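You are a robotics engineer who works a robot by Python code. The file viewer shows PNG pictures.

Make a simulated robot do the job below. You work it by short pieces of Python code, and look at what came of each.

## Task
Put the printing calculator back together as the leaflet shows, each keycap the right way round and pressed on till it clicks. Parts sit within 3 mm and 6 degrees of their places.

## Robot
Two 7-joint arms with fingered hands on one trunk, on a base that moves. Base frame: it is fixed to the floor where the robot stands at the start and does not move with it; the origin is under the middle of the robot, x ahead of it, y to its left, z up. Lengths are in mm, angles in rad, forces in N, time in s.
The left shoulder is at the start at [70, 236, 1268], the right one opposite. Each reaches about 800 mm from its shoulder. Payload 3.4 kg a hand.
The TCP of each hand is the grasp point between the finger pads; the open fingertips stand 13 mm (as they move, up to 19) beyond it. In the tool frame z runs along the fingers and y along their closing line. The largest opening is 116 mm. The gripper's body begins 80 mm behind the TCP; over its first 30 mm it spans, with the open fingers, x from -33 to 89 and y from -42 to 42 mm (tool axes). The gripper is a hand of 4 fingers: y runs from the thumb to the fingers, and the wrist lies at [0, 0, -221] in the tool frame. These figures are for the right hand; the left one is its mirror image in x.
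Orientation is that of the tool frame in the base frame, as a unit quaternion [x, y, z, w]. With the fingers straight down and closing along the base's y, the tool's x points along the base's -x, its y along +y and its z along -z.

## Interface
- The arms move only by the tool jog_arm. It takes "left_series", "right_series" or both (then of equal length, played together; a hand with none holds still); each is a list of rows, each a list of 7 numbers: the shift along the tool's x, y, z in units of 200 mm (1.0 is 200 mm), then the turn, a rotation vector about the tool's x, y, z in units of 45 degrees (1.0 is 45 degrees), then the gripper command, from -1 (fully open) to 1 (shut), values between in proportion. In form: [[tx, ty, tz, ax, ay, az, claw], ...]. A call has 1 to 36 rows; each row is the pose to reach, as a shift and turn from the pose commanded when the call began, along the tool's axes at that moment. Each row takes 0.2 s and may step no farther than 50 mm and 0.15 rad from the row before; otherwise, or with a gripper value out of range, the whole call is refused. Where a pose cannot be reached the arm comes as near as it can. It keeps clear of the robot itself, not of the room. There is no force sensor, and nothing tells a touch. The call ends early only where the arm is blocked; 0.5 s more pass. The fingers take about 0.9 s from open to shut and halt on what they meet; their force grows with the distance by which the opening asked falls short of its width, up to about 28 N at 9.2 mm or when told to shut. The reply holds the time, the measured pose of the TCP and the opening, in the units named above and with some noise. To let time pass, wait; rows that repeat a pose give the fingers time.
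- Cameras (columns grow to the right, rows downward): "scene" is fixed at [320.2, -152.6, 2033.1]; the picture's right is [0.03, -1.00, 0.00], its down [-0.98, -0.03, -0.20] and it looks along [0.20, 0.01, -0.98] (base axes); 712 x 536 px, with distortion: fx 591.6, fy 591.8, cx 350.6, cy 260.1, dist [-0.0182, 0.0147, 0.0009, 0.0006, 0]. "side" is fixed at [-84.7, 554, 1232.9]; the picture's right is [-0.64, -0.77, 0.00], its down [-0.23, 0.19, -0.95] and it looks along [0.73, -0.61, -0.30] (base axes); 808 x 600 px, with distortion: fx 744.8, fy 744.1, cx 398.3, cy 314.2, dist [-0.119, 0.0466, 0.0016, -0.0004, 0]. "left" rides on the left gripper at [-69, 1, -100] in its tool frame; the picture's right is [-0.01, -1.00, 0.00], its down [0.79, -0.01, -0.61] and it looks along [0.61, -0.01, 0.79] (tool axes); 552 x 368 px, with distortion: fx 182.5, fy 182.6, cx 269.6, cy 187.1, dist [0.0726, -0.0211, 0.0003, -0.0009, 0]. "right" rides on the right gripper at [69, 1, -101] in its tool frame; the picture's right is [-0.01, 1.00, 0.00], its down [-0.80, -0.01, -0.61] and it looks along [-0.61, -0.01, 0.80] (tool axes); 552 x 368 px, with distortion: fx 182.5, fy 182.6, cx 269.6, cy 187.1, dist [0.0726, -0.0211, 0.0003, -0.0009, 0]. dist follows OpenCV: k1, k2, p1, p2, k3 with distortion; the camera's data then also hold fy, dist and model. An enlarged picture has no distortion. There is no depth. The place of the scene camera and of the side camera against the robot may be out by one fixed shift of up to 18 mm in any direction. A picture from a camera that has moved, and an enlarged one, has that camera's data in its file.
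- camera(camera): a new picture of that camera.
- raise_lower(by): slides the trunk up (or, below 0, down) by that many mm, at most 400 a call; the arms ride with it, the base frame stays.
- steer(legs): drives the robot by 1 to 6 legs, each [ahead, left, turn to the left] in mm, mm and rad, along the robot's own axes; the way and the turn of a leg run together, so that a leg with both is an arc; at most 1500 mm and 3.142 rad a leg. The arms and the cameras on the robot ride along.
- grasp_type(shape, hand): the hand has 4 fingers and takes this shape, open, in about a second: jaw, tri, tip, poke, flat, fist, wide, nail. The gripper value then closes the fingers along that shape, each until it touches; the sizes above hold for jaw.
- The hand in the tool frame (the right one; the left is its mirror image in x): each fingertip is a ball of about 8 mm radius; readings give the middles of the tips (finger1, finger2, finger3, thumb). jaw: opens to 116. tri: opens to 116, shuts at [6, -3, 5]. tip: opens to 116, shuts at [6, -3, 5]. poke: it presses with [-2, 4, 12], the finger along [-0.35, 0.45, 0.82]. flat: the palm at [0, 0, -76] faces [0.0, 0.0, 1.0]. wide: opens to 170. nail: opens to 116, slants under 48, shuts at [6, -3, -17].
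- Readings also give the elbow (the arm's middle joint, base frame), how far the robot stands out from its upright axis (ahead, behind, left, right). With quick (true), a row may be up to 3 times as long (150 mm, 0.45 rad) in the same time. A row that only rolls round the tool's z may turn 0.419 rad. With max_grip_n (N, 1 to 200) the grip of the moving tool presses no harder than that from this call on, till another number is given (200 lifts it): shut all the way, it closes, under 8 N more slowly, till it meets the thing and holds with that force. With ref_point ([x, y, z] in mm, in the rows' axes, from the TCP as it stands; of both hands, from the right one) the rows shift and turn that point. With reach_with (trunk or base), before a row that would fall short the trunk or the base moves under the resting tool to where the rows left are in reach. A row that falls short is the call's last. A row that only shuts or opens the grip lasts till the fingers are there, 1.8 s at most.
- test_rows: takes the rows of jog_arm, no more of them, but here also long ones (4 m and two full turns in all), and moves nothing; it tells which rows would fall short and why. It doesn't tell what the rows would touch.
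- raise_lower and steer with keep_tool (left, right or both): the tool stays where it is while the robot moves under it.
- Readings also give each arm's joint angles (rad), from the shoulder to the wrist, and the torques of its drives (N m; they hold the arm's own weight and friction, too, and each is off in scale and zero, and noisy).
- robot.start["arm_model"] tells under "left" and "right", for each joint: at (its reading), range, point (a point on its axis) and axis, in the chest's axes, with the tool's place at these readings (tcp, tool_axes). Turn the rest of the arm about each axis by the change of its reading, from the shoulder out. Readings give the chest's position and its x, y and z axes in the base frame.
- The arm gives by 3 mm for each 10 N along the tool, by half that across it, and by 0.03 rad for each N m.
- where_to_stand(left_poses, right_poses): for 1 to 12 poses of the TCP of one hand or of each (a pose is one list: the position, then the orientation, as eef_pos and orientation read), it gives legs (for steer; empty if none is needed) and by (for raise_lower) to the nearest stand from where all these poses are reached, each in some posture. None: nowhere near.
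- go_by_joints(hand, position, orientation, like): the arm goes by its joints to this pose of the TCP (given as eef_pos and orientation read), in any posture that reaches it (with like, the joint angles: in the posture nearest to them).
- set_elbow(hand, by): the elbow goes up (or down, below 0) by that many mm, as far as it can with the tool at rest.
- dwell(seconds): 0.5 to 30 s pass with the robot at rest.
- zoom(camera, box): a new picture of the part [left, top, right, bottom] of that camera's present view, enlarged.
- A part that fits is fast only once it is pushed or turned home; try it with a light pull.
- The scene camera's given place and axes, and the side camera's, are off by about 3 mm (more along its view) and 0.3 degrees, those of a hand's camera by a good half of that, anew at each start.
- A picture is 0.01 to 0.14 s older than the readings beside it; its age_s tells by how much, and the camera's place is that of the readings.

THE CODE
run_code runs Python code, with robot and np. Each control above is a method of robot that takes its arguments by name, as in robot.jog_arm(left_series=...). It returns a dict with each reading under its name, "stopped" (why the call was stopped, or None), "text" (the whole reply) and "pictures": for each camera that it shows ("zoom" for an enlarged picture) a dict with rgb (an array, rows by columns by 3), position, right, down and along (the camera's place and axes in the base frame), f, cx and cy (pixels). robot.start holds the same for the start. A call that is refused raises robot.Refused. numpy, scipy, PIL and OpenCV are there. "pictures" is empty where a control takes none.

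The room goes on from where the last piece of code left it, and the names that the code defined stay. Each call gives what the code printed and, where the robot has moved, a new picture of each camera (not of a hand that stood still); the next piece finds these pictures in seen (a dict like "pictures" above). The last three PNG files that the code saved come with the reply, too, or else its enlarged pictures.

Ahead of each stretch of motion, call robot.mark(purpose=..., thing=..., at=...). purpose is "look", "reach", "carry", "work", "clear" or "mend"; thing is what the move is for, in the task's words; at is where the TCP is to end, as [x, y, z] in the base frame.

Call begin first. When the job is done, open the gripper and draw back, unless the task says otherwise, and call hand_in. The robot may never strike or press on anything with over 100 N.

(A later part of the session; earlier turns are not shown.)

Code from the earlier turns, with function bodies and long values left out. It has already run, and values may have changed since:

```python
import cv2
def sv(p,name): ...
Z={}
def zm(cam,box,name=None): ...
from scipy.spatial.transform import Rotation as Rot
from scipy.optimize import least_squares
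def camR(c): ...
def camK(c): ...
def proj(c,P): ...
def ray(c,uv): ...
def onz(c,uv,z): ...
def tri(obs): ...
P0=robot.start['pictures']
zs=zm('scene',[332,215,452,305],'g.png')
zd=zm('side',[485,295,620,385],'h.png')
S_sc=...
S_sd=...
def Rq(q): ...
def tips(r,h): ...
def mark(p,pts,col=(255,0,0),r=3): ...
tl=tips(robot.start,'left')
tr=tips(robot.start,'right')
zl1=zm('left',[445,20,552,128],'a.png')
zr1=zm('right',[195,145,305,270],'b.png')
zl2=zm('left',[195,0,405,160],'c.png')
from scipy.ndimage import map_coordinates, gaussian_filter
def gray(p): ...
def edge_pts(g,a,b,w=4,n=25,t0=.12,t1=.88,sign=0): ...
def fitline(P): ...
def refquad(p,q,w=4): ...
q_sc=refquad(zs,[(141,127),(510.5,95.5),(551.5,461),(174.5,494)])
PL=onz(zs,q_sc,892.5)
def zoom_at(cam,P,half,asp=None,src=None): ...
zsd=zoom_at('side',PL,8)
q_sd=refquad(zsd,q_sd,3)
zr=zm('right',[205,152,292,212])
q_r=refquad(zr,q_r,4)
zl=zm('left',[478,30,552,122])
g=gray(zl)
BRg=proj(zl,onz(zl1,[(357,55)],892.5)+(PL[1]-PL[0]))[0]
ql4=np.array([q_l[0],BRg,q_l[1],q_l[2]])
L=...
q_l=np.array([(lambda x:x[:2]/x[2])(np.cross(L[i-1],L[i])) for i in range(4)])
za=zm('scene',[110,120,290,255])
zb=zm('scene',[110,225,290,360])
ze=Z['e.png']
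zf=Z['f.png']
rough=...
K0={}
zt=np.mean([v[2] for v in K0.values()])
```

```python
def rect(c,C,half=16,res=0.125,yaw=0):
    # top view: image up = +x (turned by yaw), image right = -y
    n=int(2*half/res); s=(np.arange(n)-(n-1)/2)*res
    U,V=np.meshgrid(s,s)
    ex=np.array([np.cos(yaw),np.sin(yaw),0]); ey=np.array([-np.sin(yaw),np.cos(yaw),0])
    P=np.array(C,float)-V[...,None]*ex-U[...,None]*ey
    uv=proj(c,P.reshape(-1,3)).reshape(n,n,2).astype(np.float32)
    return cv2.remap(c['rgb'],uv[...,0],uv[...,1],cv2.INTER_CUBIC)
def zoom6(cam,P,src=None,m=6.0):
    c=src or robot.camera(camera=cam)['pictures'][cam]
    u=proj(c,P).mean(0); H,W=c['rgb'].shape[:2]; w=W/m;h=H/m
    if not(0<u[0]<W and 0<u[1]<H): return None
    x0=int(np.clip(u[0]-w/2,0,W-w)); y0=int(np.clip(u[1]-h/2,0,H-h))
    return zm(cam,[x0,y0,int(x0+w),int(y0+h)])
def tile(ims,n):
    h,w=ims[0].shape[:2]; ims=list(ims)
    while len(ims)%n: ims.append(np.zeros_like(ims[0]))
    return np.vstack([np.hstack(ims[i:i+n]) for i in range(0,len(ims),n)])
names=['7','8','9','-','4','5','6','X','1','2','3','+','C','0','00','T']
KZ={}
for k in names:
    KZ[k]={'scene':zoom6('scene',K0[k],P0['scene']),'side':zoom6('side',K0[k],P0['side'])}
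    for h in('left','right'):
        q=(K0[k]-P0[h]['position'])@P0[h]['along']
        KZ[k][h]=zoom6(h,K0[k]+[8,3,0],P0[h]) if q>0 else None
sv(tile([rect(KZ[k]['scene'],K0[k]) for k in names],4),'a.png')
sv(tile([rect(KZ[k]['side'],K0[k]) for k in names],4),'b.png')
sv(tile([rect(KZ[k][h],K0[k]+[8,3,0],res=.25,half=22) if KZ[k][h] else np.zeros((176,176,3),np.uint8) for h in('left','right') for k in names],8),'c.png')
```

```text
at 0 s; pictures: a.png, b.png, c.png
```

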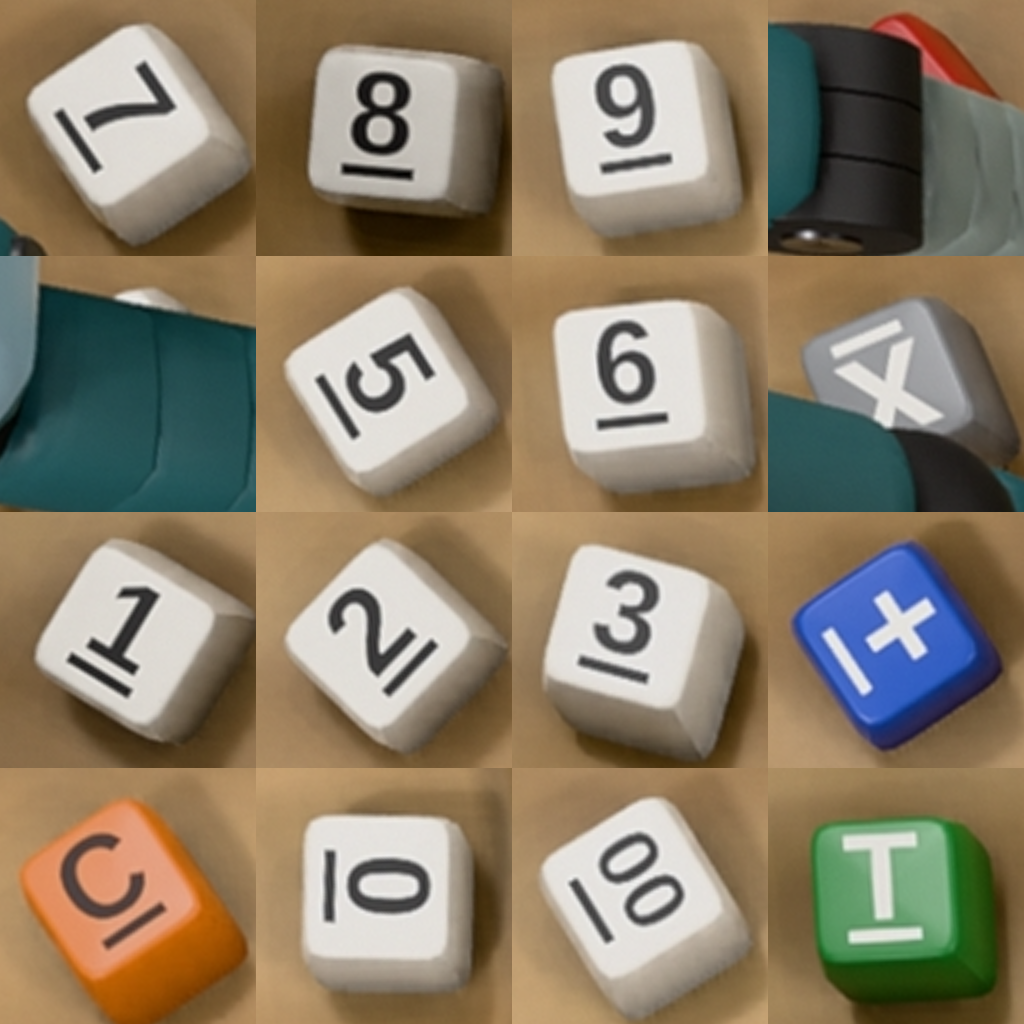

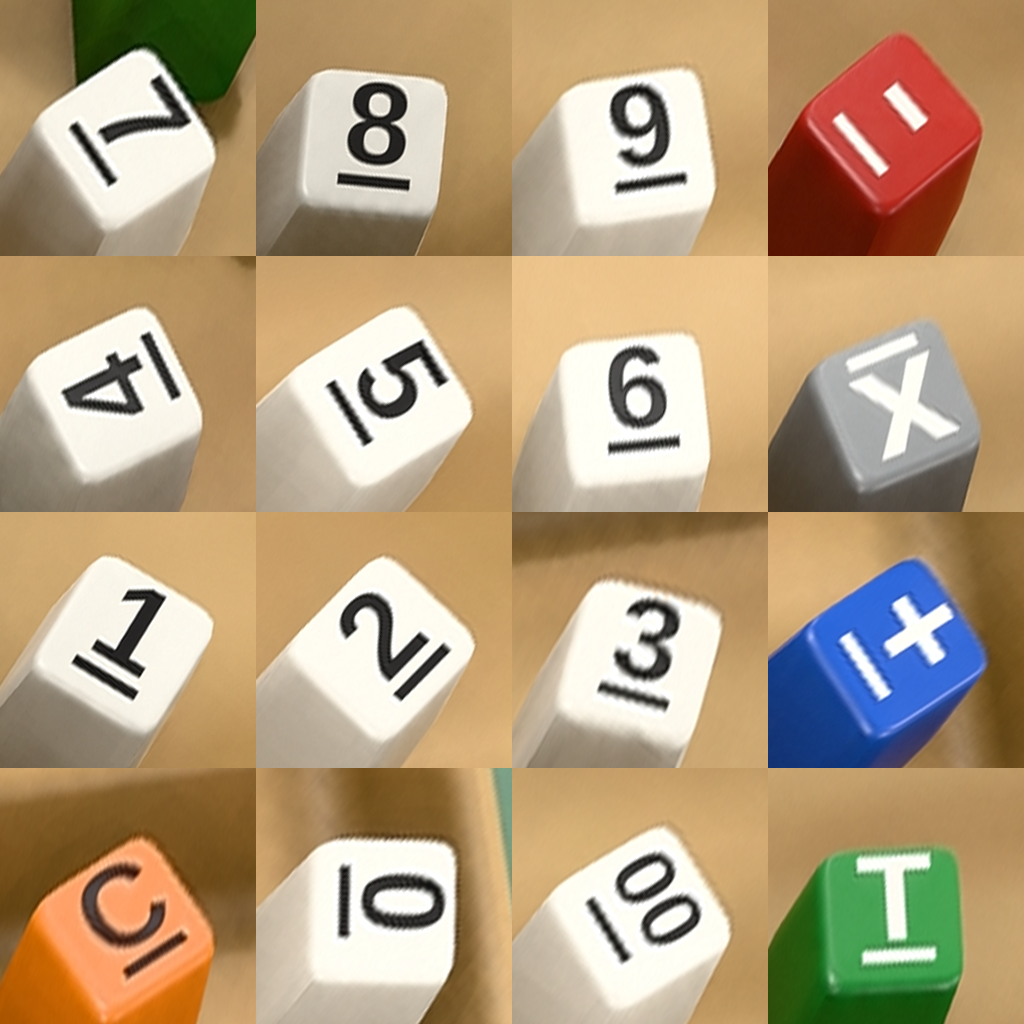

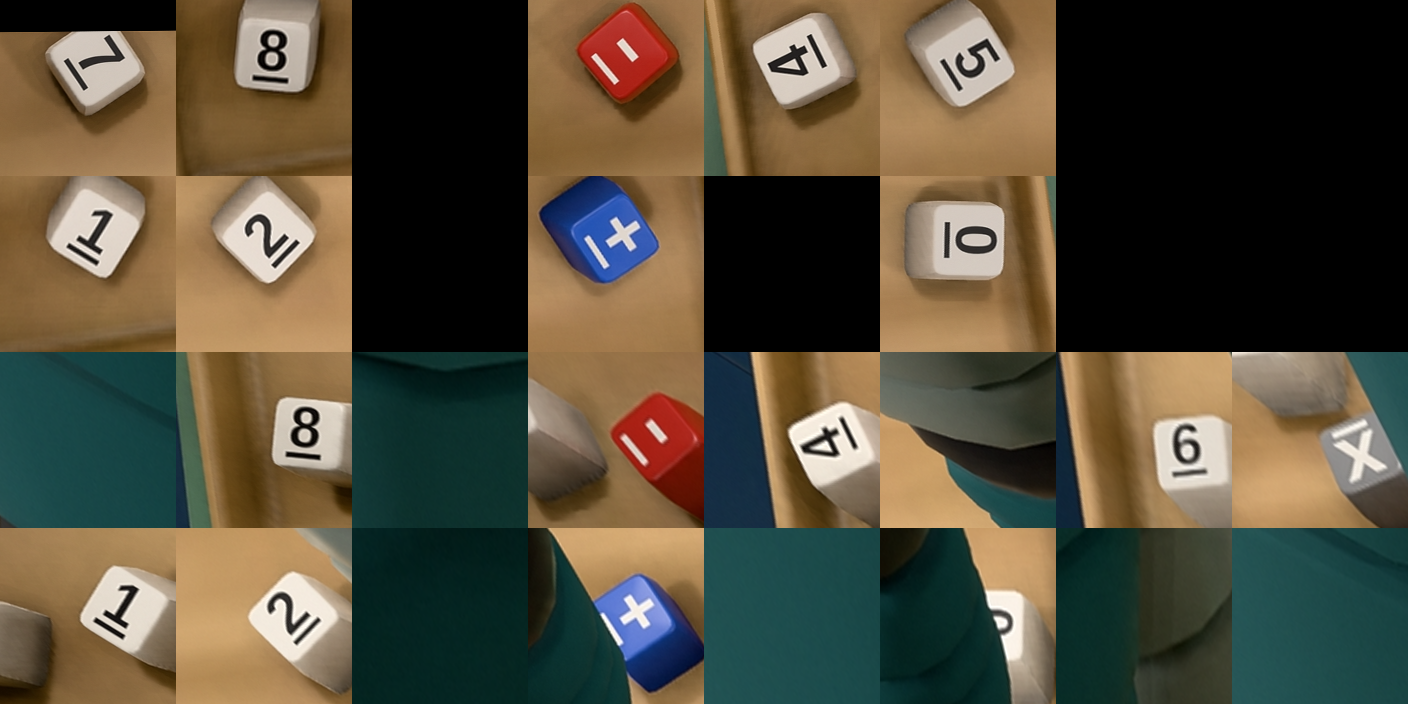

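```python
from scipy import ndimage as ndi
yaw0={'7':-57,'8':-4,'9':8,'-':-52,'4':113,'5':-58,'6':5,'X':-153,'1':-30,'2':48,'3':-17,'+':-59,'C':37,'0':-90,'00':-57,'T':3}
LIGHT={'-','X','+','T'}
def findbar(c,C,key,yaw,half=16,res=0.1,dbg=False,tol=25):
    """returns bar centre (on plane z=C[2]), yaw, length, width"""
    im=rect(c,C,half,res,yaw).astype(float); n=im.shape[0]
    g=im.min(2) if key in LIGHT else -im.max(2)
    g=gaussian_filter(g,0.8)
    k=int(3.2/res)|1
    th=cv2.morphologyEx(g,cv2.MORPH_TOPHAT,cv2.getStructuringElement(cv2.MORPH_ELLIPSE,(k,k)))
    best=None
    top=np.percentile(th,99.3)
    for frac in (0.5,0.62,0.4):
        lab,m=ndi.label(th>top*frac)
        for i in range(1,m+1):
            M=lab==i; a=M.sum()*res*res
            if not 6<a<24: continue
            yy,xx=np.nonzero(M); P=np.c_[xx,yy]*res; w,v=np.linalg.eigh(np.cov(P.T))
            Lh,Wd=np.sqrt(12*w[1]),np.sqrt(12*w[0]); ang=np.degrees(np.arctan(v[1,1]/(v[0,1]+1e-9)))
            if 7.3<Lh<11 and 0.7<Wd<2.2 and abs(ang)<tol and a/(Lh*Wd)>0.85:
                sc=yy.mean()
                if best is None or sc>best[0]: best=(sc,M,Lh,Wd)
        if best: break
    if best is None: return None
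    M=ndi.binary_dilation(best[1],iterations=2); pk=np.percentile(th[best[1]],75)
    Wt=np.clip((th/pk-0.3)/0.4,0,1)*M
    yy,xx=np.nonzero(M); w=Wt[M]; P=(np.c_[xx,yy]-(n-1)/2)*res
    mu=(P*w[:,None]).sum(0)/w.sum(); Cv=((P-mu).T*w)@(P-mu)/w.sum(); ev,v=np.linalg.eigh(Cv)
    ang=np.arctan(v[1,1]/v[0,1])
    ex=np.array([np.cos(yaw),np.sin(yaw),0]); ey=np.array([-np.sin(yaw),np.cos(yaw),0])
    B=np.array(C,float)-mu[1]*ex-mu[0]*ey
    return B,yaw-ang,np.sqrt(12*ev[1]),np.sqrt(12*ev[0])
OBS=[]
for k in names:
    s=k.ljust(3)
    for cam in('scene','side','left','right'):
        c=KZ[k][cam]
        if c is None: s+=' | none'; continue
        off={'left':[15,3,0],'right':[8,-8,0]}.get(cam,[0,0,0])
        b=findbar(c,K0[k]+off,k,np.radians(yaw0[k]))
        if b is None: s+=' | --'; continue
        s+=' | %s %.1f %.1f y%.1f L%.2f W%.2f'%(cam,b[0][0],b[0][1],np.degrees(b[1]),b[2],b[3])
        OBS.append((cam,'k'+k,c,proj(c,b[0])[0]))
    print(s)
```

```text
7   | scene 623.5 203.0 y-55.8 L8.88 W1.26 | side 621.9 201.1 y-55.6 L8.93 W1.23 | left 636.6 202.8 y-56.1 L8.93 W1.33 | --
8   | scene 408.0 255.2 y-5.2 L8.84 W1.24 | side 406.8 255.6 y-5.5 L8.97 W1.34 | left 423.7 255.7 y-5.3 L8.88 W1.28 | right 417.6 247.5 y-5.7 L8.63 W1.26
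9   | scene 651.6 122.8 y8.9 L8.82 W1.26 | side 649.2 121.0 y8.6 L8.89 W1.18 | none | --
-   | -- | side 570.1 253.1 y-49.7 L9.14 W1.56 | left 584.9 254.4 y-49.9 L9.11 W1.55 | right 577.7 247.1 y-50.2 L9.14 W1.65
4   | -- | side 582.4 285.0 y116.5 L8.91 W1.30 | left 597.3 285.9 y116.2 L8.89 W1.32 | right 589.8 278.0 y115.8 L8.49 W1.17
5   | scene 469.1 80.0 y-58.3 L8.83 W1.24 | side 468.3 78.5 y-57.8 L8.98 W1.23 | left 483.3 81.4 y-58.1 L8.80 W1.27 | --
6   | scene 669.1 292.4 y6.2 L8.78 W1.21 | side 666.2 291.0 y5.8 L8.97 W1.17 | none | right 673.5 283.1 y5.7 L8.37 W1.30
X   | scene 646.7 263.9 y-157.3 L9.17 W1.62 | side 645.0 262.0 y-157.5 L9.21 W1.63 | none | right 651.8 255.8 y-157.7 L9.04 W1.69
1   | scene 414.6 213.1 y-31.3 L8.85 W1.24 | side 414.3 212.4 y-31.2 L8.99 W1.31 | left 429.4 213.8 y-31.5 L8.84 W1.27 | right 423.9 207.2 y-31.5 L8.61 W1.23
2   | scene 481.7 136.1 y46.2 L8.80 W1.23 | side 481.2 134.6 y45.5 L8.86 W1.33 | left 495.8 137.0 y45.8 L8.92 W1.28 | right 489.4 131.6 y45.7 L8.68 W1.16
3   | scene 778.6 129.9 y-15.4 L8.87 W1.26 | side 775.3 127.4 y-15.5 L8.92 W1.29 | none | --
+   | scene 471.1 14.8 y-56.4 L9.18 W1.63 | side 470.6 12.6 y-56.1 L9.13 W1.69 | left 484.8 16.6 y-56.4 L9.17 W1.59 | right 478.3 12.7 y-58.3 L8.93 W1.27
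C   | scene 781.3 246.0 y34.1 L8.80 W1.26 | side 777.7 243.5 y33.3 L8.88 W1.26 | none | --
0   | scene 591.5 22.1 y-91.0 L8.82 W1.27 | side 589.5 20.2 y-91.1 L8.80 W1.25 | left 604.2 23.5 y-91.2 L8.87 W1.30 | --
00  | scene 663.4 70.6 y-58.4 L8.84 W1.23 | side 660.9 68.5 y-58.4 L8.90 W1.21 | none | --
T   | scene 663.6 180.9 y3.1 L9.01 W1.61 | side 661.0 179.1 y3.3 L9.04 W1.63 | none | --
at 0 s; pictures: none, as the robot has not moved
```

```python
OBS=[o for o in OBS if not(o[0]=='right' and o[1]=='k+')]
for cam,c,q,idx in(('scene',zs,q_sc,range(4)),('side',zsd,q_sd,range(4)),('right',zr,q_r,range(4)),('left',zl,q_l,(0,2,3))):
    for i in idx: OBS.append((cam,'p%d'%i,c,q[i]))
pa=zm('side',[180,60,380,210]); pb=zm('scene',[100,185,220,275]); pc=zm('side',[580,100,720,205])
FT=[('side',pa,(107,480),tl[0]),('side',pa,(186,496),tl[1]),('side',pa,(668,446),tl[2]),('side',pa,(586,435),tl[3]),
    ('scene',pb,(412,271),tl[3]),('scene',pb,(400,411),tl[2]),
    ('side',pc,(143,491),tr[1]),('side',pc,(313,511),tr[0]),('side',pc,(682,453),tr[3]),('side',pc,(517,436),tr[2])]
def corr(c,x):
    # x: translation (3), rotation vector (3, rad), in the camera's own axes
    R=camR(c); R2=Rot.from_rotvec(x[3:6]).as_matrix().T@R
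    d=dict(c); d['position']=c['position']+R.T@x[:3]; d['right'],d['down'],d['along']=R2
    return d
cams=['scene','side','left','right']
def unpack(x):
    sh=x[:3]; CX={}
    for i,cm in enumerate(cams):
        v=x[3+6*i:9+6*i].copy(); v[3:]*=np.pi/180
        if cm in('scene','side'): v[:3]+=camR(P0[cm])@sh
        CX[cm]=v
    zk=x[27]; px,py,pz,pyaw,ps=x[28:33]
    pts={}
    ex=np.array([np.cos(pyaw),np.sin(pyaw),0]); ey=np.array([-np.sin(pyaw),np.cos(pyaw),0])
    for i,(a,b) in enumerate([(1,1),(1,-1),(-1,-1),(-1,1)]): pts['p%d'%i]=np.array([px,py,pz])+ps/2*(a*ex+b*ey)
    for i,k in enumerate(names): pts['k'+k]=np.array([x[33+2*i],x[34+2*i],zk])
    return CX,pts
def angres(c,uv,P):
    d=ray(c,uv)[0]; v=P-c['position']; return v-d*(v@d)
def res(x):
    CX,pts=unpack(x); r=[x[:3]/10]
    for i,cm in enumerate(cams):
        v=x[3+6*i:9+6*i]
        r.append(v[:3]/(np.array([2,2,4]) if i<2 else 1.3)); r.append(v[3:]/(0.2 if i<2 else 0.15))
    for cm,n,c,uv in OBS: r.append(angres(corr(c,CX[cm]),uv,pts[n])/0.12)
    for cm,c,uv,P in FT: r.append(angres(corr(c,CX[cm]),uv,P)/1.5)
    return np.concatenate(r)
x0=np.r_[np.zeros(27),890,555,-222,897,-0.0+np.radians(6.65),124,np.concatenate([K0[k][:2] for k in names])]
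sol=least_squares(res,x0); x=sol.x
print(sol.cost,len(sol.fun)); print('shift',x[:3])
for i,cm in enumerate(cams): print(cm,x[3+6*i:9+6*i])
print('zk',x[27],'plate',x[28:31],np.degrees(x[31]),x[32])
cov=np.linalg.inv(sol.jac.T@sol.jac); print('sd',np.sqrt(np.diag(cov))[27:35])
CX,pts=unpack(x)
for cm,n,c,uv in OBS:
    e=np.linalg.norm(angres(corr(c,CX[cm]),uv,pts[n]))
    if e>0.15: print(cm,n,round(e,2))
for cm,c,uv,P in FT: print(cm,angres(corr(c,CX[cm]),uv,P))
```

```text
18.263846006473106 240
shift [10.92  1.46 -6.83]
scene [-0.94 -1.15  0.26 -0.09  0.06  0.27]
side [ 1.13  0.4   0.78  0.13 -0.17  0.21]
left [-0.86 -0.02  3.48  0.05 -0.02  0.14]
right [-0.47  0.7   0.02 -0.02  0.1   0.01]
zk 879.0772900220474 plate [ 557.45 -222.22  886.78] 6.392082681844765 124.30821153928929
sd [0.75 0.76 0.86 0.75 0.   0.25 0.78 0.65]
side [-0.28 -0.74  0.46]
side [0.17 0.29 0.24]
side [-1.1  -1.44 -0.59]
side [ 0.06  0.26 -0.92]
scene [-0.54  0.46  0.01]
scene [-1.79  0.24 -0.29]
side [ 0.91  0.68 -0.32]
side [ 0.78  0.69 -1.21]
side [-0.16 -0.03 -0.41]
side [ 0.13  0.11 -0.27]
at 0 s; pictures: 086_zoom.png, 087_zoom.png, 088_zoom.png
```

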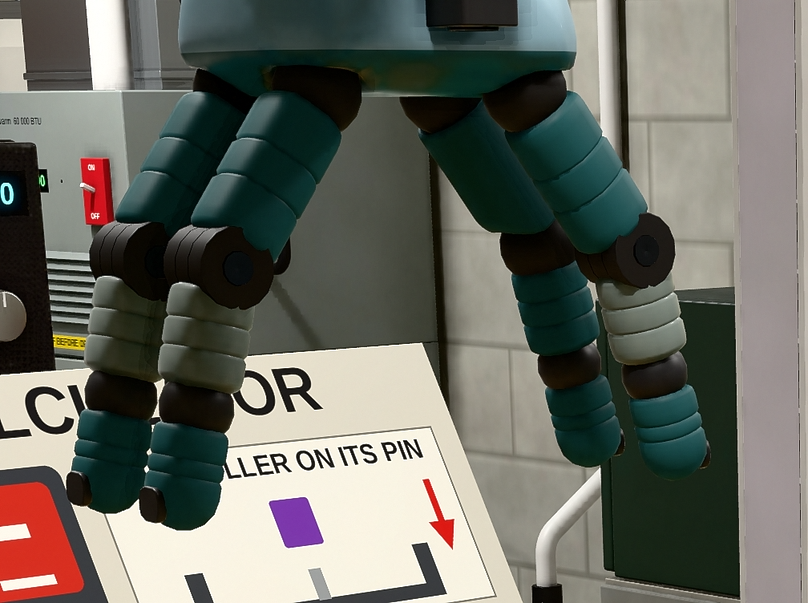

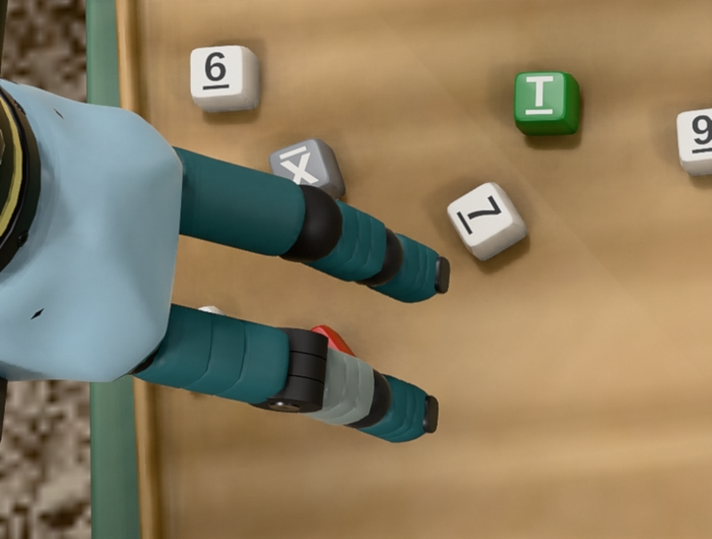

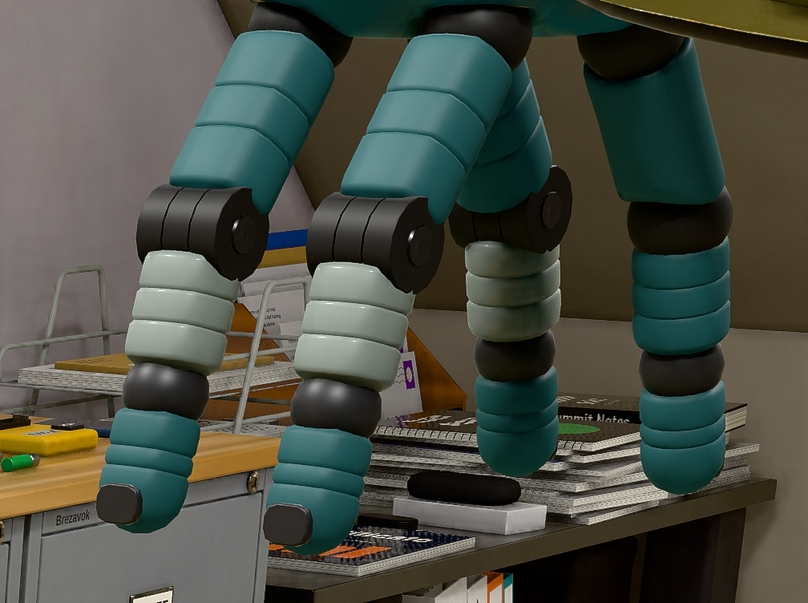

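```python
def cc(cam,c): return corr(c,CX[cam])
KEY={}
for k in names:
    ys=[];B=[]
    for cam in('scene','side'):
        c=cc(cam,KZ[k][cam]); b=findbar(c,pts['k'+k]+5.2*np.array([np.cos(np.radians(yaw0[k])),np.sin(np.radians(yaw0[k])),0]),k,np.radians(yaw0[k]))
        if b: ys.append(b[1]); B.append(b[0])
    KEY[k]=dict(bar=pts['k'+k].copy(),yaw=np.mean(ys))
def kc(k,d=5.4): 
    y=KEY[k]['yaw']; return KEY[k]['bar']+d*np.array([np.cos(y),np.sin(y),0])
def grid(im,step=40):
    im=np.ascontiguousarray(im.copy()); n=im.shape[0]
    cv2.line(im,(n//2,0),(n//2,n),(255,0,0),1); cv2.line(im,(0,n//2),(n,n//2),(255,0,0),1)
    return im
sv(tile([grid(rect(cc(cam,KZ[k][cam]),kc(k),half=14,res=0.07,yaw=KEY[k]['yaw'])) for k,cam in(('7','left'),('-','left'),('4','left'),('5','scene'),('+','scene'),('0','scene'))],3),'a.png')
p=zm('side',[275,455,365,525]); sv(p,'b.png'); pk8=cc('side',p)
p=zm('side',[520,315,590,365]); sv(p,'c.png'); pst=cc('side',p)
print(pk8['f'],pst['f'])
```

```text
6242.6 8451.1
at 0 s; pictures: a.png, b.png, c.png
```

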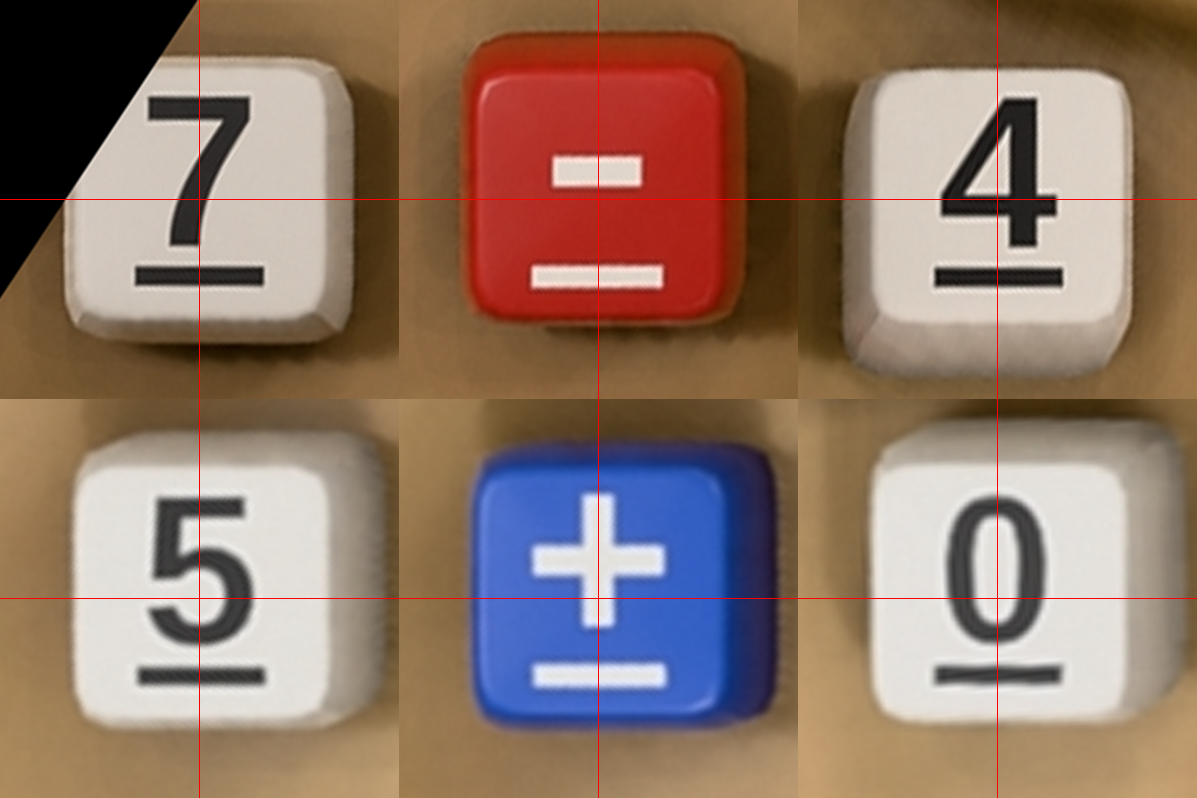

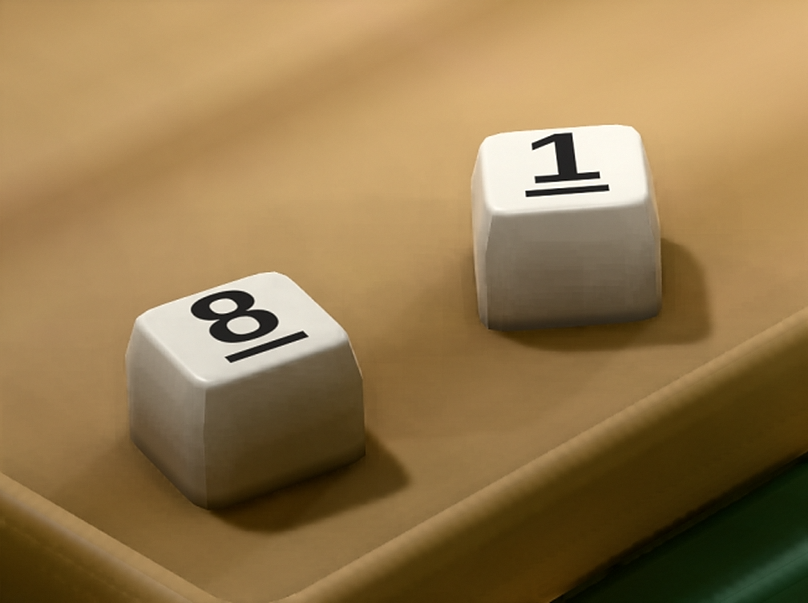

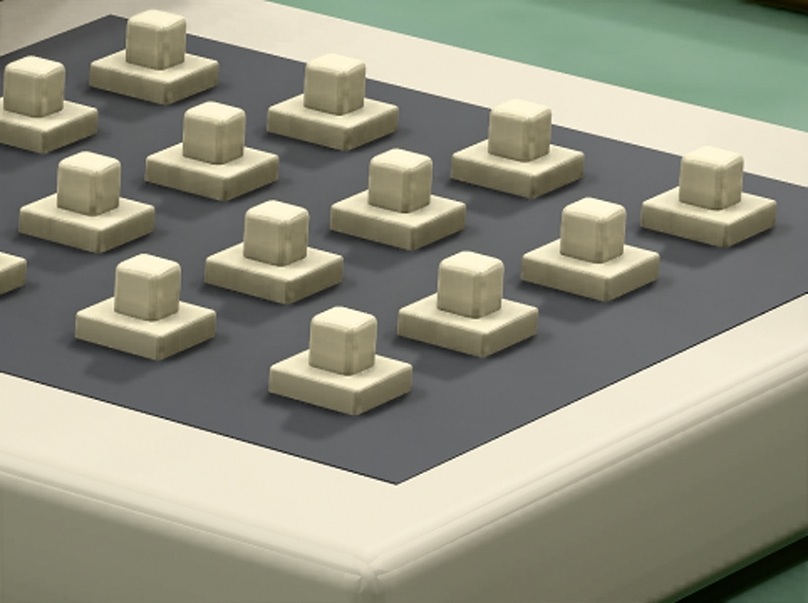

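```python
def Rz(a): return Rot.from_euler('z',a).as_matrix()
def sq(C,w,yaw,dz=0,l=None):
    l=l or w
    return np.array(C,float)+np.array([[l/2,w/2,dz],[l/2,-w/2,dz],[-l/2,-w/2,dz],[-l/2,w/2,dz]])@Rz(yaw).T
def poly(im,c,P,col=(255,0,0)):
    u=proj(c,P); cv2.polylines(im,[np.round(u*16).astype(np.int32)],True,col,1,cv2.LINE_AA,4)
BAR=5.8
def kc(k): 
    y=KEY[k]['yaw']; return KEY[k]['bar']+BAR*np.array([np.cos(y),np.sin(y),0])
im=pk8['rgb'].copy()
for k in '81':
    poly(im,pk8,sq(kc(k),18,KEY[k]['yaw'])); poly(im,pk8,sq(kc(k),20,KEY[k]['yaw'],-15),(0,0,255))
sv(im,'a.png')
PC=x[28:31].copy(); PY=x[31]
def stem(i,j,z=0,pitch=27): # row i from the back, column j from the left
    return PC+Rz(PY)@np.array([(1.5-i)*pitch,(1.5-j)*pitch,z])
im=pst['rgb'].copy()
for i in range(4):
    for j in range(4):
        poly(im,pst,sq(stem(i,j),6,PY,10)); poly(im,pst,sq(stem(i,j),13,PY,3),(0,0,255))
sv(im,'b.png')
c=cc('scene',zs); im=c['rgb'].copy()
for i in range(4):
    for j in range(4):
        poly(im,c,sq(stem(i,j),6,PY,10)); poly(im,c,sq(stem(i,j),13,PY,3),(0,0,255))
sv(im,'c.png')
T=np.array([tri([(cc('scene',zs),a),(cc('side',zd),b)])[0] for a,b in zip(S_sc,S_sd)]); print((T-PC)@Rz(PY))
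```

```text
[[ 40.45  40.56   8.99]
 [ 40.38  13.63   9.04]
 [ 40.7  -13.68   8.87]
 [ 40.71 -40.63   8.82]
 [ 13.43  40.5    8.83]
 [ 13.42  13.46   9.08]
 [ 13.44 -13.51   9.16]
 [ 13.52 -40.61   9.08]
 [-13.83  40.8    9.31]
 [-13.63  13.43   9.22]
 [-13.65 -13.53   9.26]
 [-13.44 -40.68   8.98]
 [-40.76  40.75   9.36]
 [-40.79  13.62   9.36]
 [-40.61 -13.68   9.07]
 [-40.6  -40.84   9.05]]
at 0 s; pictures: a.png, b.png, c.png
```

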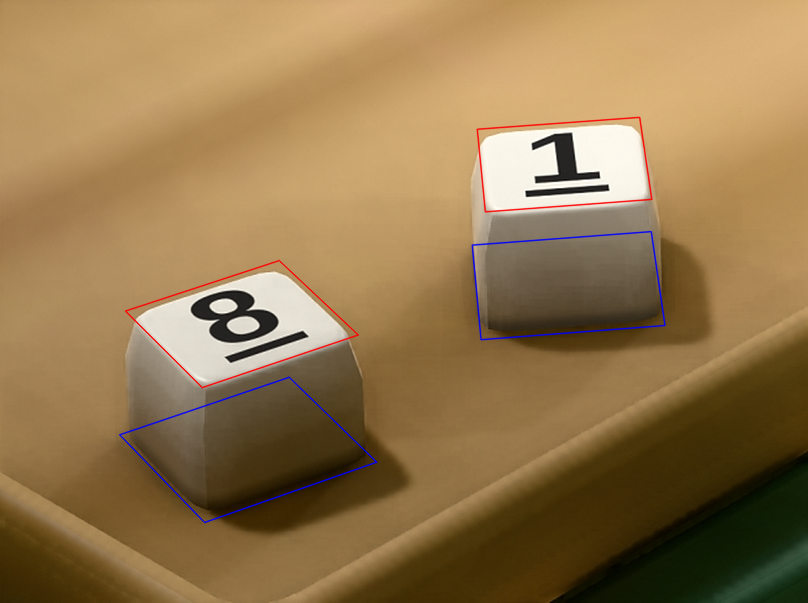

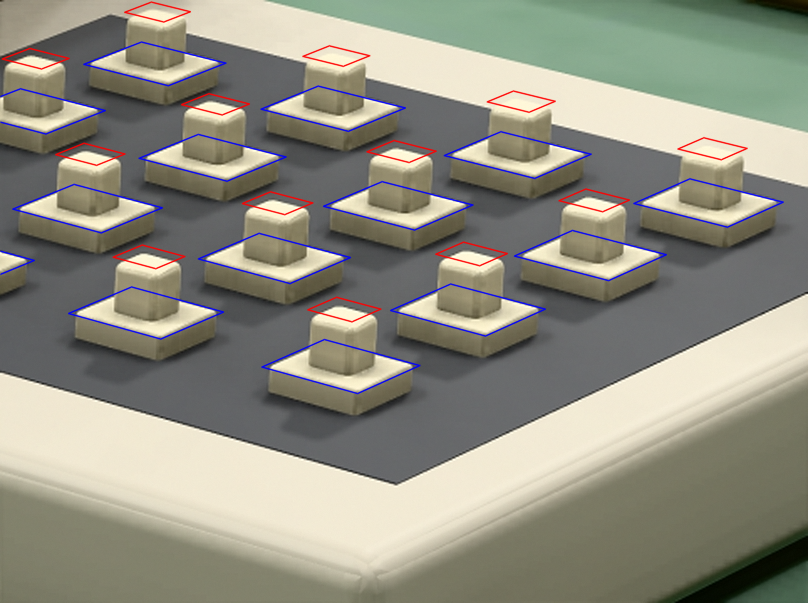

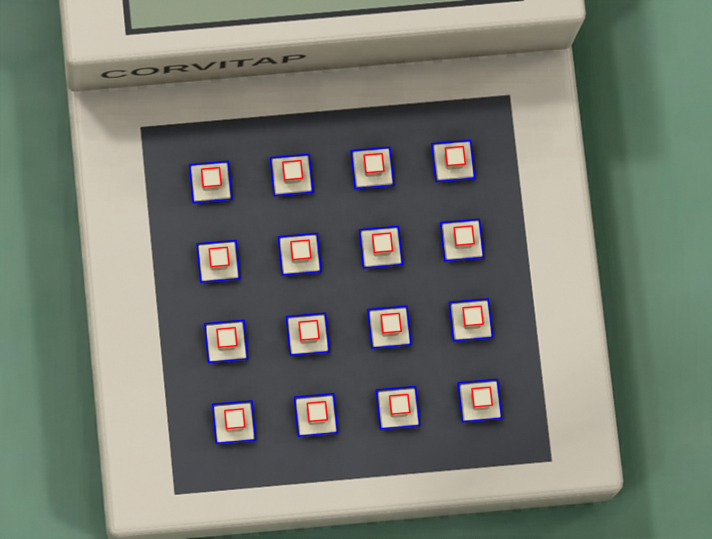

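```python
zw=cc('scene',zm('scene',[325,128,445,218],'a.png'))
zw2=cc('side',zm('side',[390,255,525,355],'b.png'))
zo2=cc('side',zm('side',[485,225,675,330],'c.png'))
sc0=cc('scene',P0['scene']); sd0=cc('side',P0['side'])
print('table corners',onz(sc0,[(117,356),(669,306),(113,35)],862))
print('base front',onz(sc0,[(297,415),(222,450),(372,450)],300), onz(sc0,[(297,415),(222,450),(372,450)],200))
```

```text
table corners [[ 367.24  306.37  862.  ]
 [ 490.07 -778.01  862.  ]
 [1058.93  386.86  862.  ]]
base front [[ 231.67   -0.66  300.  ]
 [ 131.59  205.69  300.  ]
 [ 141.63 -214.32  300.  ]] [[ 225.84    8.    200.  ]
 [ 119.97  226.31  200.  ]
 [ 130.59 -218.03  200.  ]]
at 0 s; pictures: a.png, b.png, c.png
```

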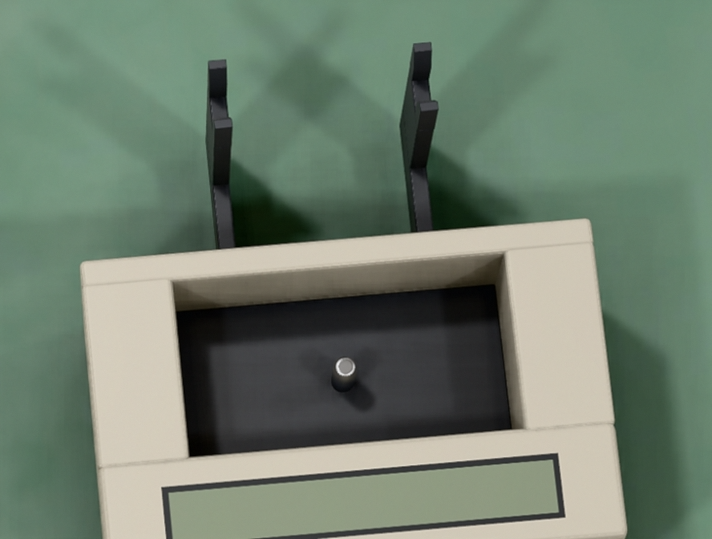

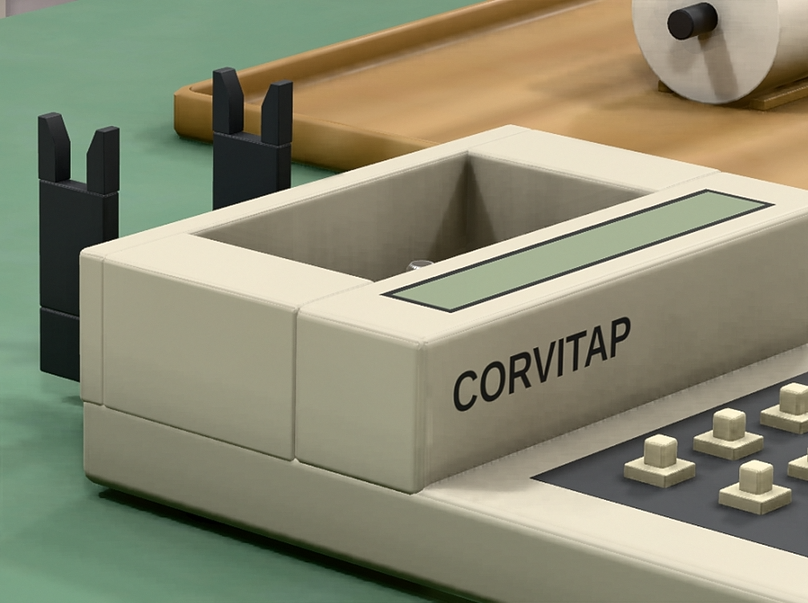

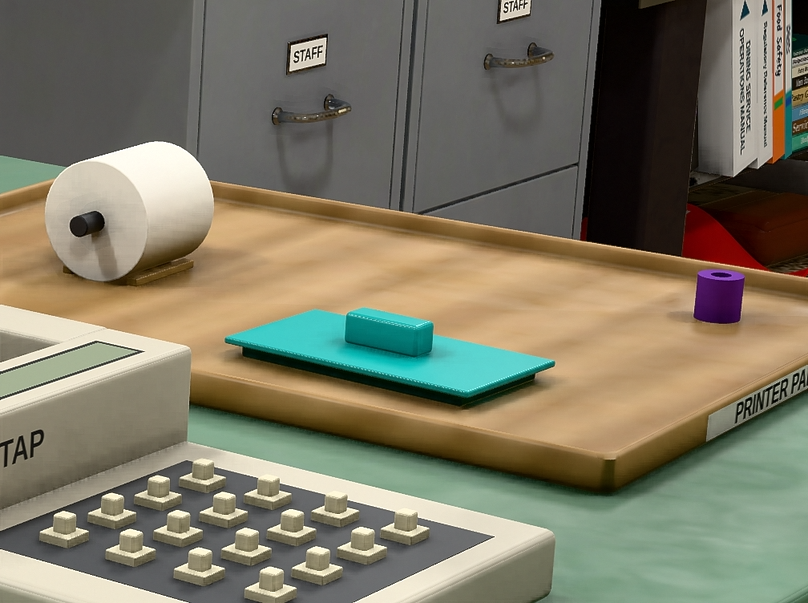

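```python
zcv=cc('scene',zm('scene',[500,155,630,245],'a.png'))
zpr=cc('scene',zm('scene',[490,65,610,155],'b.png'))
zm('side',[250,330,808,600],'c.png')
```

```text
at 0 s; pictures: a.png, b.png, c.png
```

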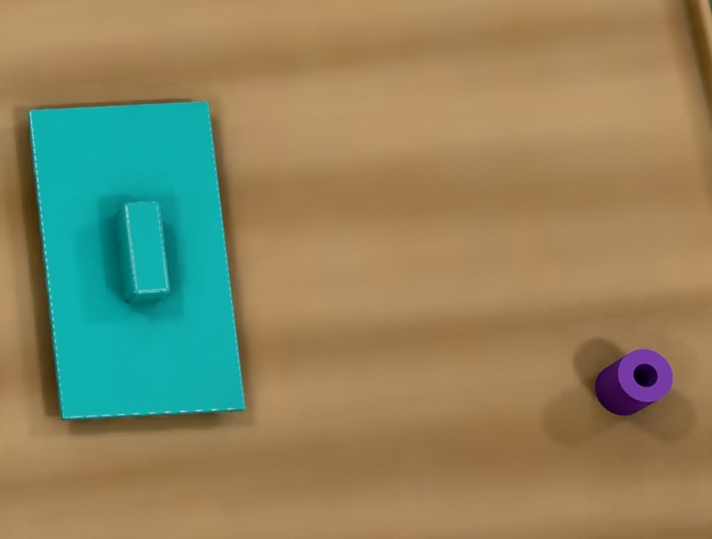

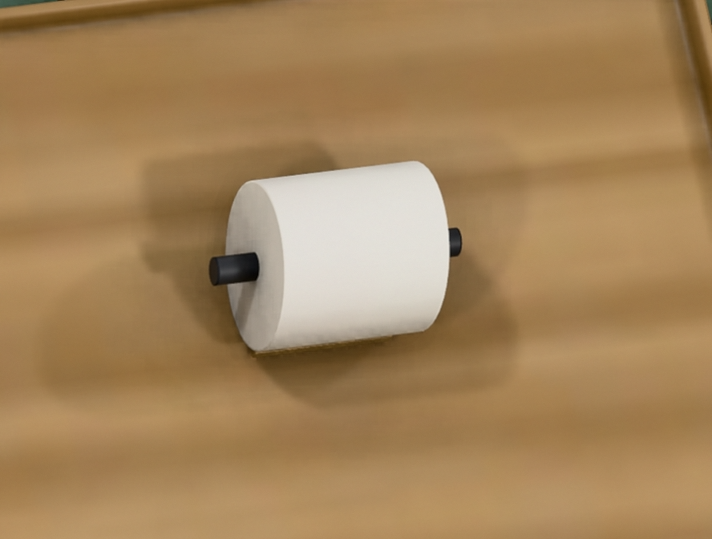

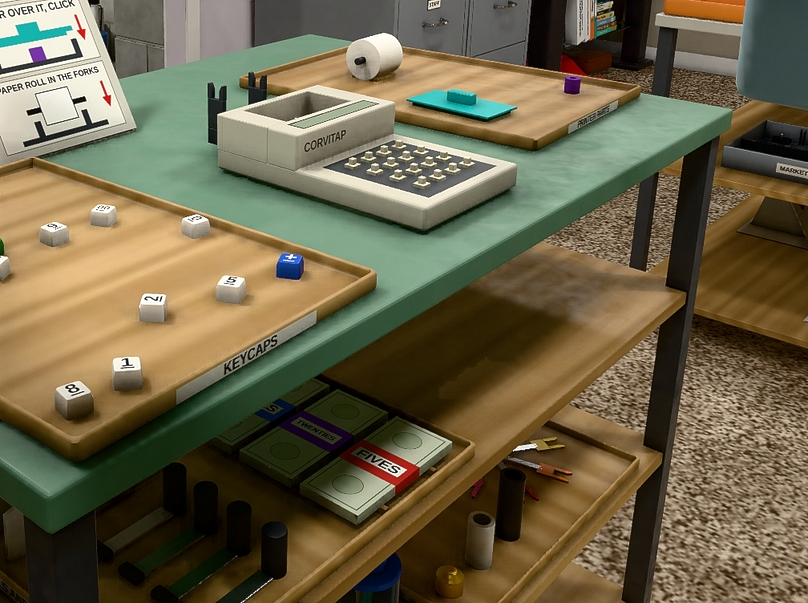

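```python
def loc(P): return (np.array(P)-PC)@Rz(PY)
def wld(p): return PC+Rz(PY)@np.array(p,float)
for n,a,b in(('well BL',(173,281),(189,234)),('well BR',(504,252),(468,152)),('well FL',(189,457),(371,282)),('well FR',(525,429),(658,191)),
             ('pin',(345,367),(421,264)),('forkL back',(217,64),(49,114)),('forkL front',(223,122),(107,128)),('forkR back',(422,47),(224,70)),('forkR front',(428,106),(282,83))):
    P,e=tri([(zw,a),(zw2,b)]); print(n,P,loc(P),e)
for n,a,b in(('cover BL',(29.5,110),(224,338)),('cover FL',(62,419),(467,393)),('cover FR',(244.5,410),(555,362)),('cover BR',(208,101),(309,309)),('handle',(146,247),(390,317)),('roller',(645,375),(720,274))):
    P,e=tri([(zcv,a),(zo2,b)]); print(n,P,e)
print('axle L',tri([(zpr,(214,271)),(zo2,(79,226))]))
print('leaflet',tri([(cc('scene',Z['b.png']) if False else sc0,(350,104)),(sd0,(345,305))]),tri([(sc0,(151,121)),(sd0,(109,375))]))
print(onz(sd0,[(38,168),(283,145)],1100))
AM=robot.start['arm_model']
def fk(h,q):
    m=AM[h]; R=np.eye(3); t=np.zeros(3); el=None; wr=None
    for i in range(7):
        a=np.array(m['axis'][i]); a/=np.linalg.norm(a); p=np.array(m['point'][i])
        if i==3: el=R@p+t
        if i==5: wr=R@p+t
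        Ri=Rot.from_rotvec(a*(q[i]-m['at'][i])).as_matrix()
        t=R@(p-Ri@p)+t; R=R@Ri
    return R@np.array(m['tcp'])+t, R@np.array(m['tool_axes']).T, el, wr
print(fk('left',robot.start['left_joint angles']))
```

```text
well BL [ 726.65 -148.11  921.98] [176.4   54.81  35.2 ] [0.03, 0.03]
well BR [ 739.27 -257.69  921.75] [176.74 -55.5   34.97] [0.14, 0.14]
well FL [ 666.66 -154.34  921.75] [116.09  55.3   34.97] [0.47, 0.47]
well FR [ 677.73 -264.86  922.64] [114.79 -55.77  35.86] [0.45, 0.45]
pin [ 702.82 -205.92  908.51] [146.28   0.01  21.73] [0.17, 0.17]
forkL back [ 797.1  -161.02  936.94] [244.97  34.14  50.16] [0.01, 0.01]
forkL front [ 776.73 -163.49  936.81] [224.45  33.95  50.03] [0.14, 0.14]
forkR back [ 804.72 -228.86  936.56] [244.99 -34.13  49.78] [0.1, 0.1]
forkR front [ 783.92 -231.09  936.53] [224.07 -34.03  49.75] [0.23, 0.23]
cover BL [ 761.03 -458.39  872.45] [0.13, 0.13]
cover FL [ 640.95 -466.77  872.84] [0.19, 0.19]
cover FR [ 646.05 -534.43  872.46] [0.2, 0.2]
cover BR [ 767.07 -525.09  872.62] [1.3, 1.3]
handle [ 703.18 -495.99  887.1 ] [0.05, 0.05]
roller [ 659.5  -677.68  884.59] [0.34, 0.34]
axle L (array([ 885.7 , -499.88,  893.58]), [0.17, 0.17])
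leaflet (array([ 905.31, -135.14,  865.51]), [0.77, 0.77]) (array([857.38, 282.76, 863.31]), [1.36, 1.36])
[[1248.    242.85 1100.  ]
 [1307.48 -267.81 1100.  ]]
(array([ 526.44,  200.14, -116.26]), array([[-1., -0.,  0.],
       [-0.,  1., -0.],
       [-0., -0., -1.]]), array([293.65, 386.4 ,  38.69]), array([525.68, 200.14, 105.14]))
at 0 s; pictures: none, as the robot has not moved
```

```python
R0=np.diag([-1.,1,-1])
def RT(psi): return Rz(psi)@R0
def quat(R): return Rot.from_matrix(R).as_quat()
def show(r,h='left'):
    R=Rq(r[h+'_orientation']); psi=np.degrees(np.arctan2(-R[0,1],R[1,1]))
    print('t',r['time_s'],'stop',r['stopped'],'tcp',r[h+'_eef_pos'],'psi %.2f'%psi,'zaxis',np.round(np.degrees(R[:2,2]),2),'w',r[h+'_width'],'\n  tips',r[h+'_fingertips'],'\n  q',r[h+'_joint angles'],'elbow',r[h+'_elbow'],'base',r['robot x, y, heading'],'chest',r['chest position'])
poses=[list(kc(k)*[1,1,0]+[0,0,870])+list(quat(RT(KEY[k]['yaw']))) for k in('1','8','6','00','+','0')]+[list(stem(i,j,10))+list(quat(RT(PY))) for i,j in((0,3),(3,3),(3,0))]
w=robot.where_to_stand(left_poses=[[float(a) for a in p] for p in poses]); print(w['text'])
poses2=poses+[list(kc(k)*[1,1,0]+[0,0,870])+list(quat(RT(KEY[k]['yaw']))) for k in('C','3')]
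w=robot.where_to_stand(left_poses=[[float(a) for a in p] for p in poses2]); print(w['text'])
for k in names: print(k,kc(k),round(np.degrees(KEY[k]['yaw']),1))
```

```text
legs: [[75.0, 0.0, 0.0], [0.0, 0.0, -1.047]]
by: 0.0
legs: [[75.0, 0.0, 0.0], [0.0, 0.0, -1.047]]
by: 0.0
7 [638.22 198.35 879.08] -56.1
8 [426.15 256.33 879.08] -5.6
9 [668.21 123.89 879.08] 8.6
- [586.74 250.69 879.08] -50.1
4 [593.03 292.   879.08] 116.1
5 [483.41  76.33 879.08] -58.5
6 [686.85 293.01 879.08] 5.9
X [653.   261.63 879.08] -157.5
1 [431.48 211.53 879.08] -31.5
2 [497.22 141.37 879.08] 45.8
3 [794.69 127.77 879.08] -15.8
+ [485.15  11.35 879.08] -56.6
C [797.24 248.42 879.08] 33.6
0 [601.93  16.99 879.08] -91.3
00 [676.97  65.84 879.08] -58.8
T [680.62 181.2  879.08] 3.0
at 0 s; pictures: scene, side
```

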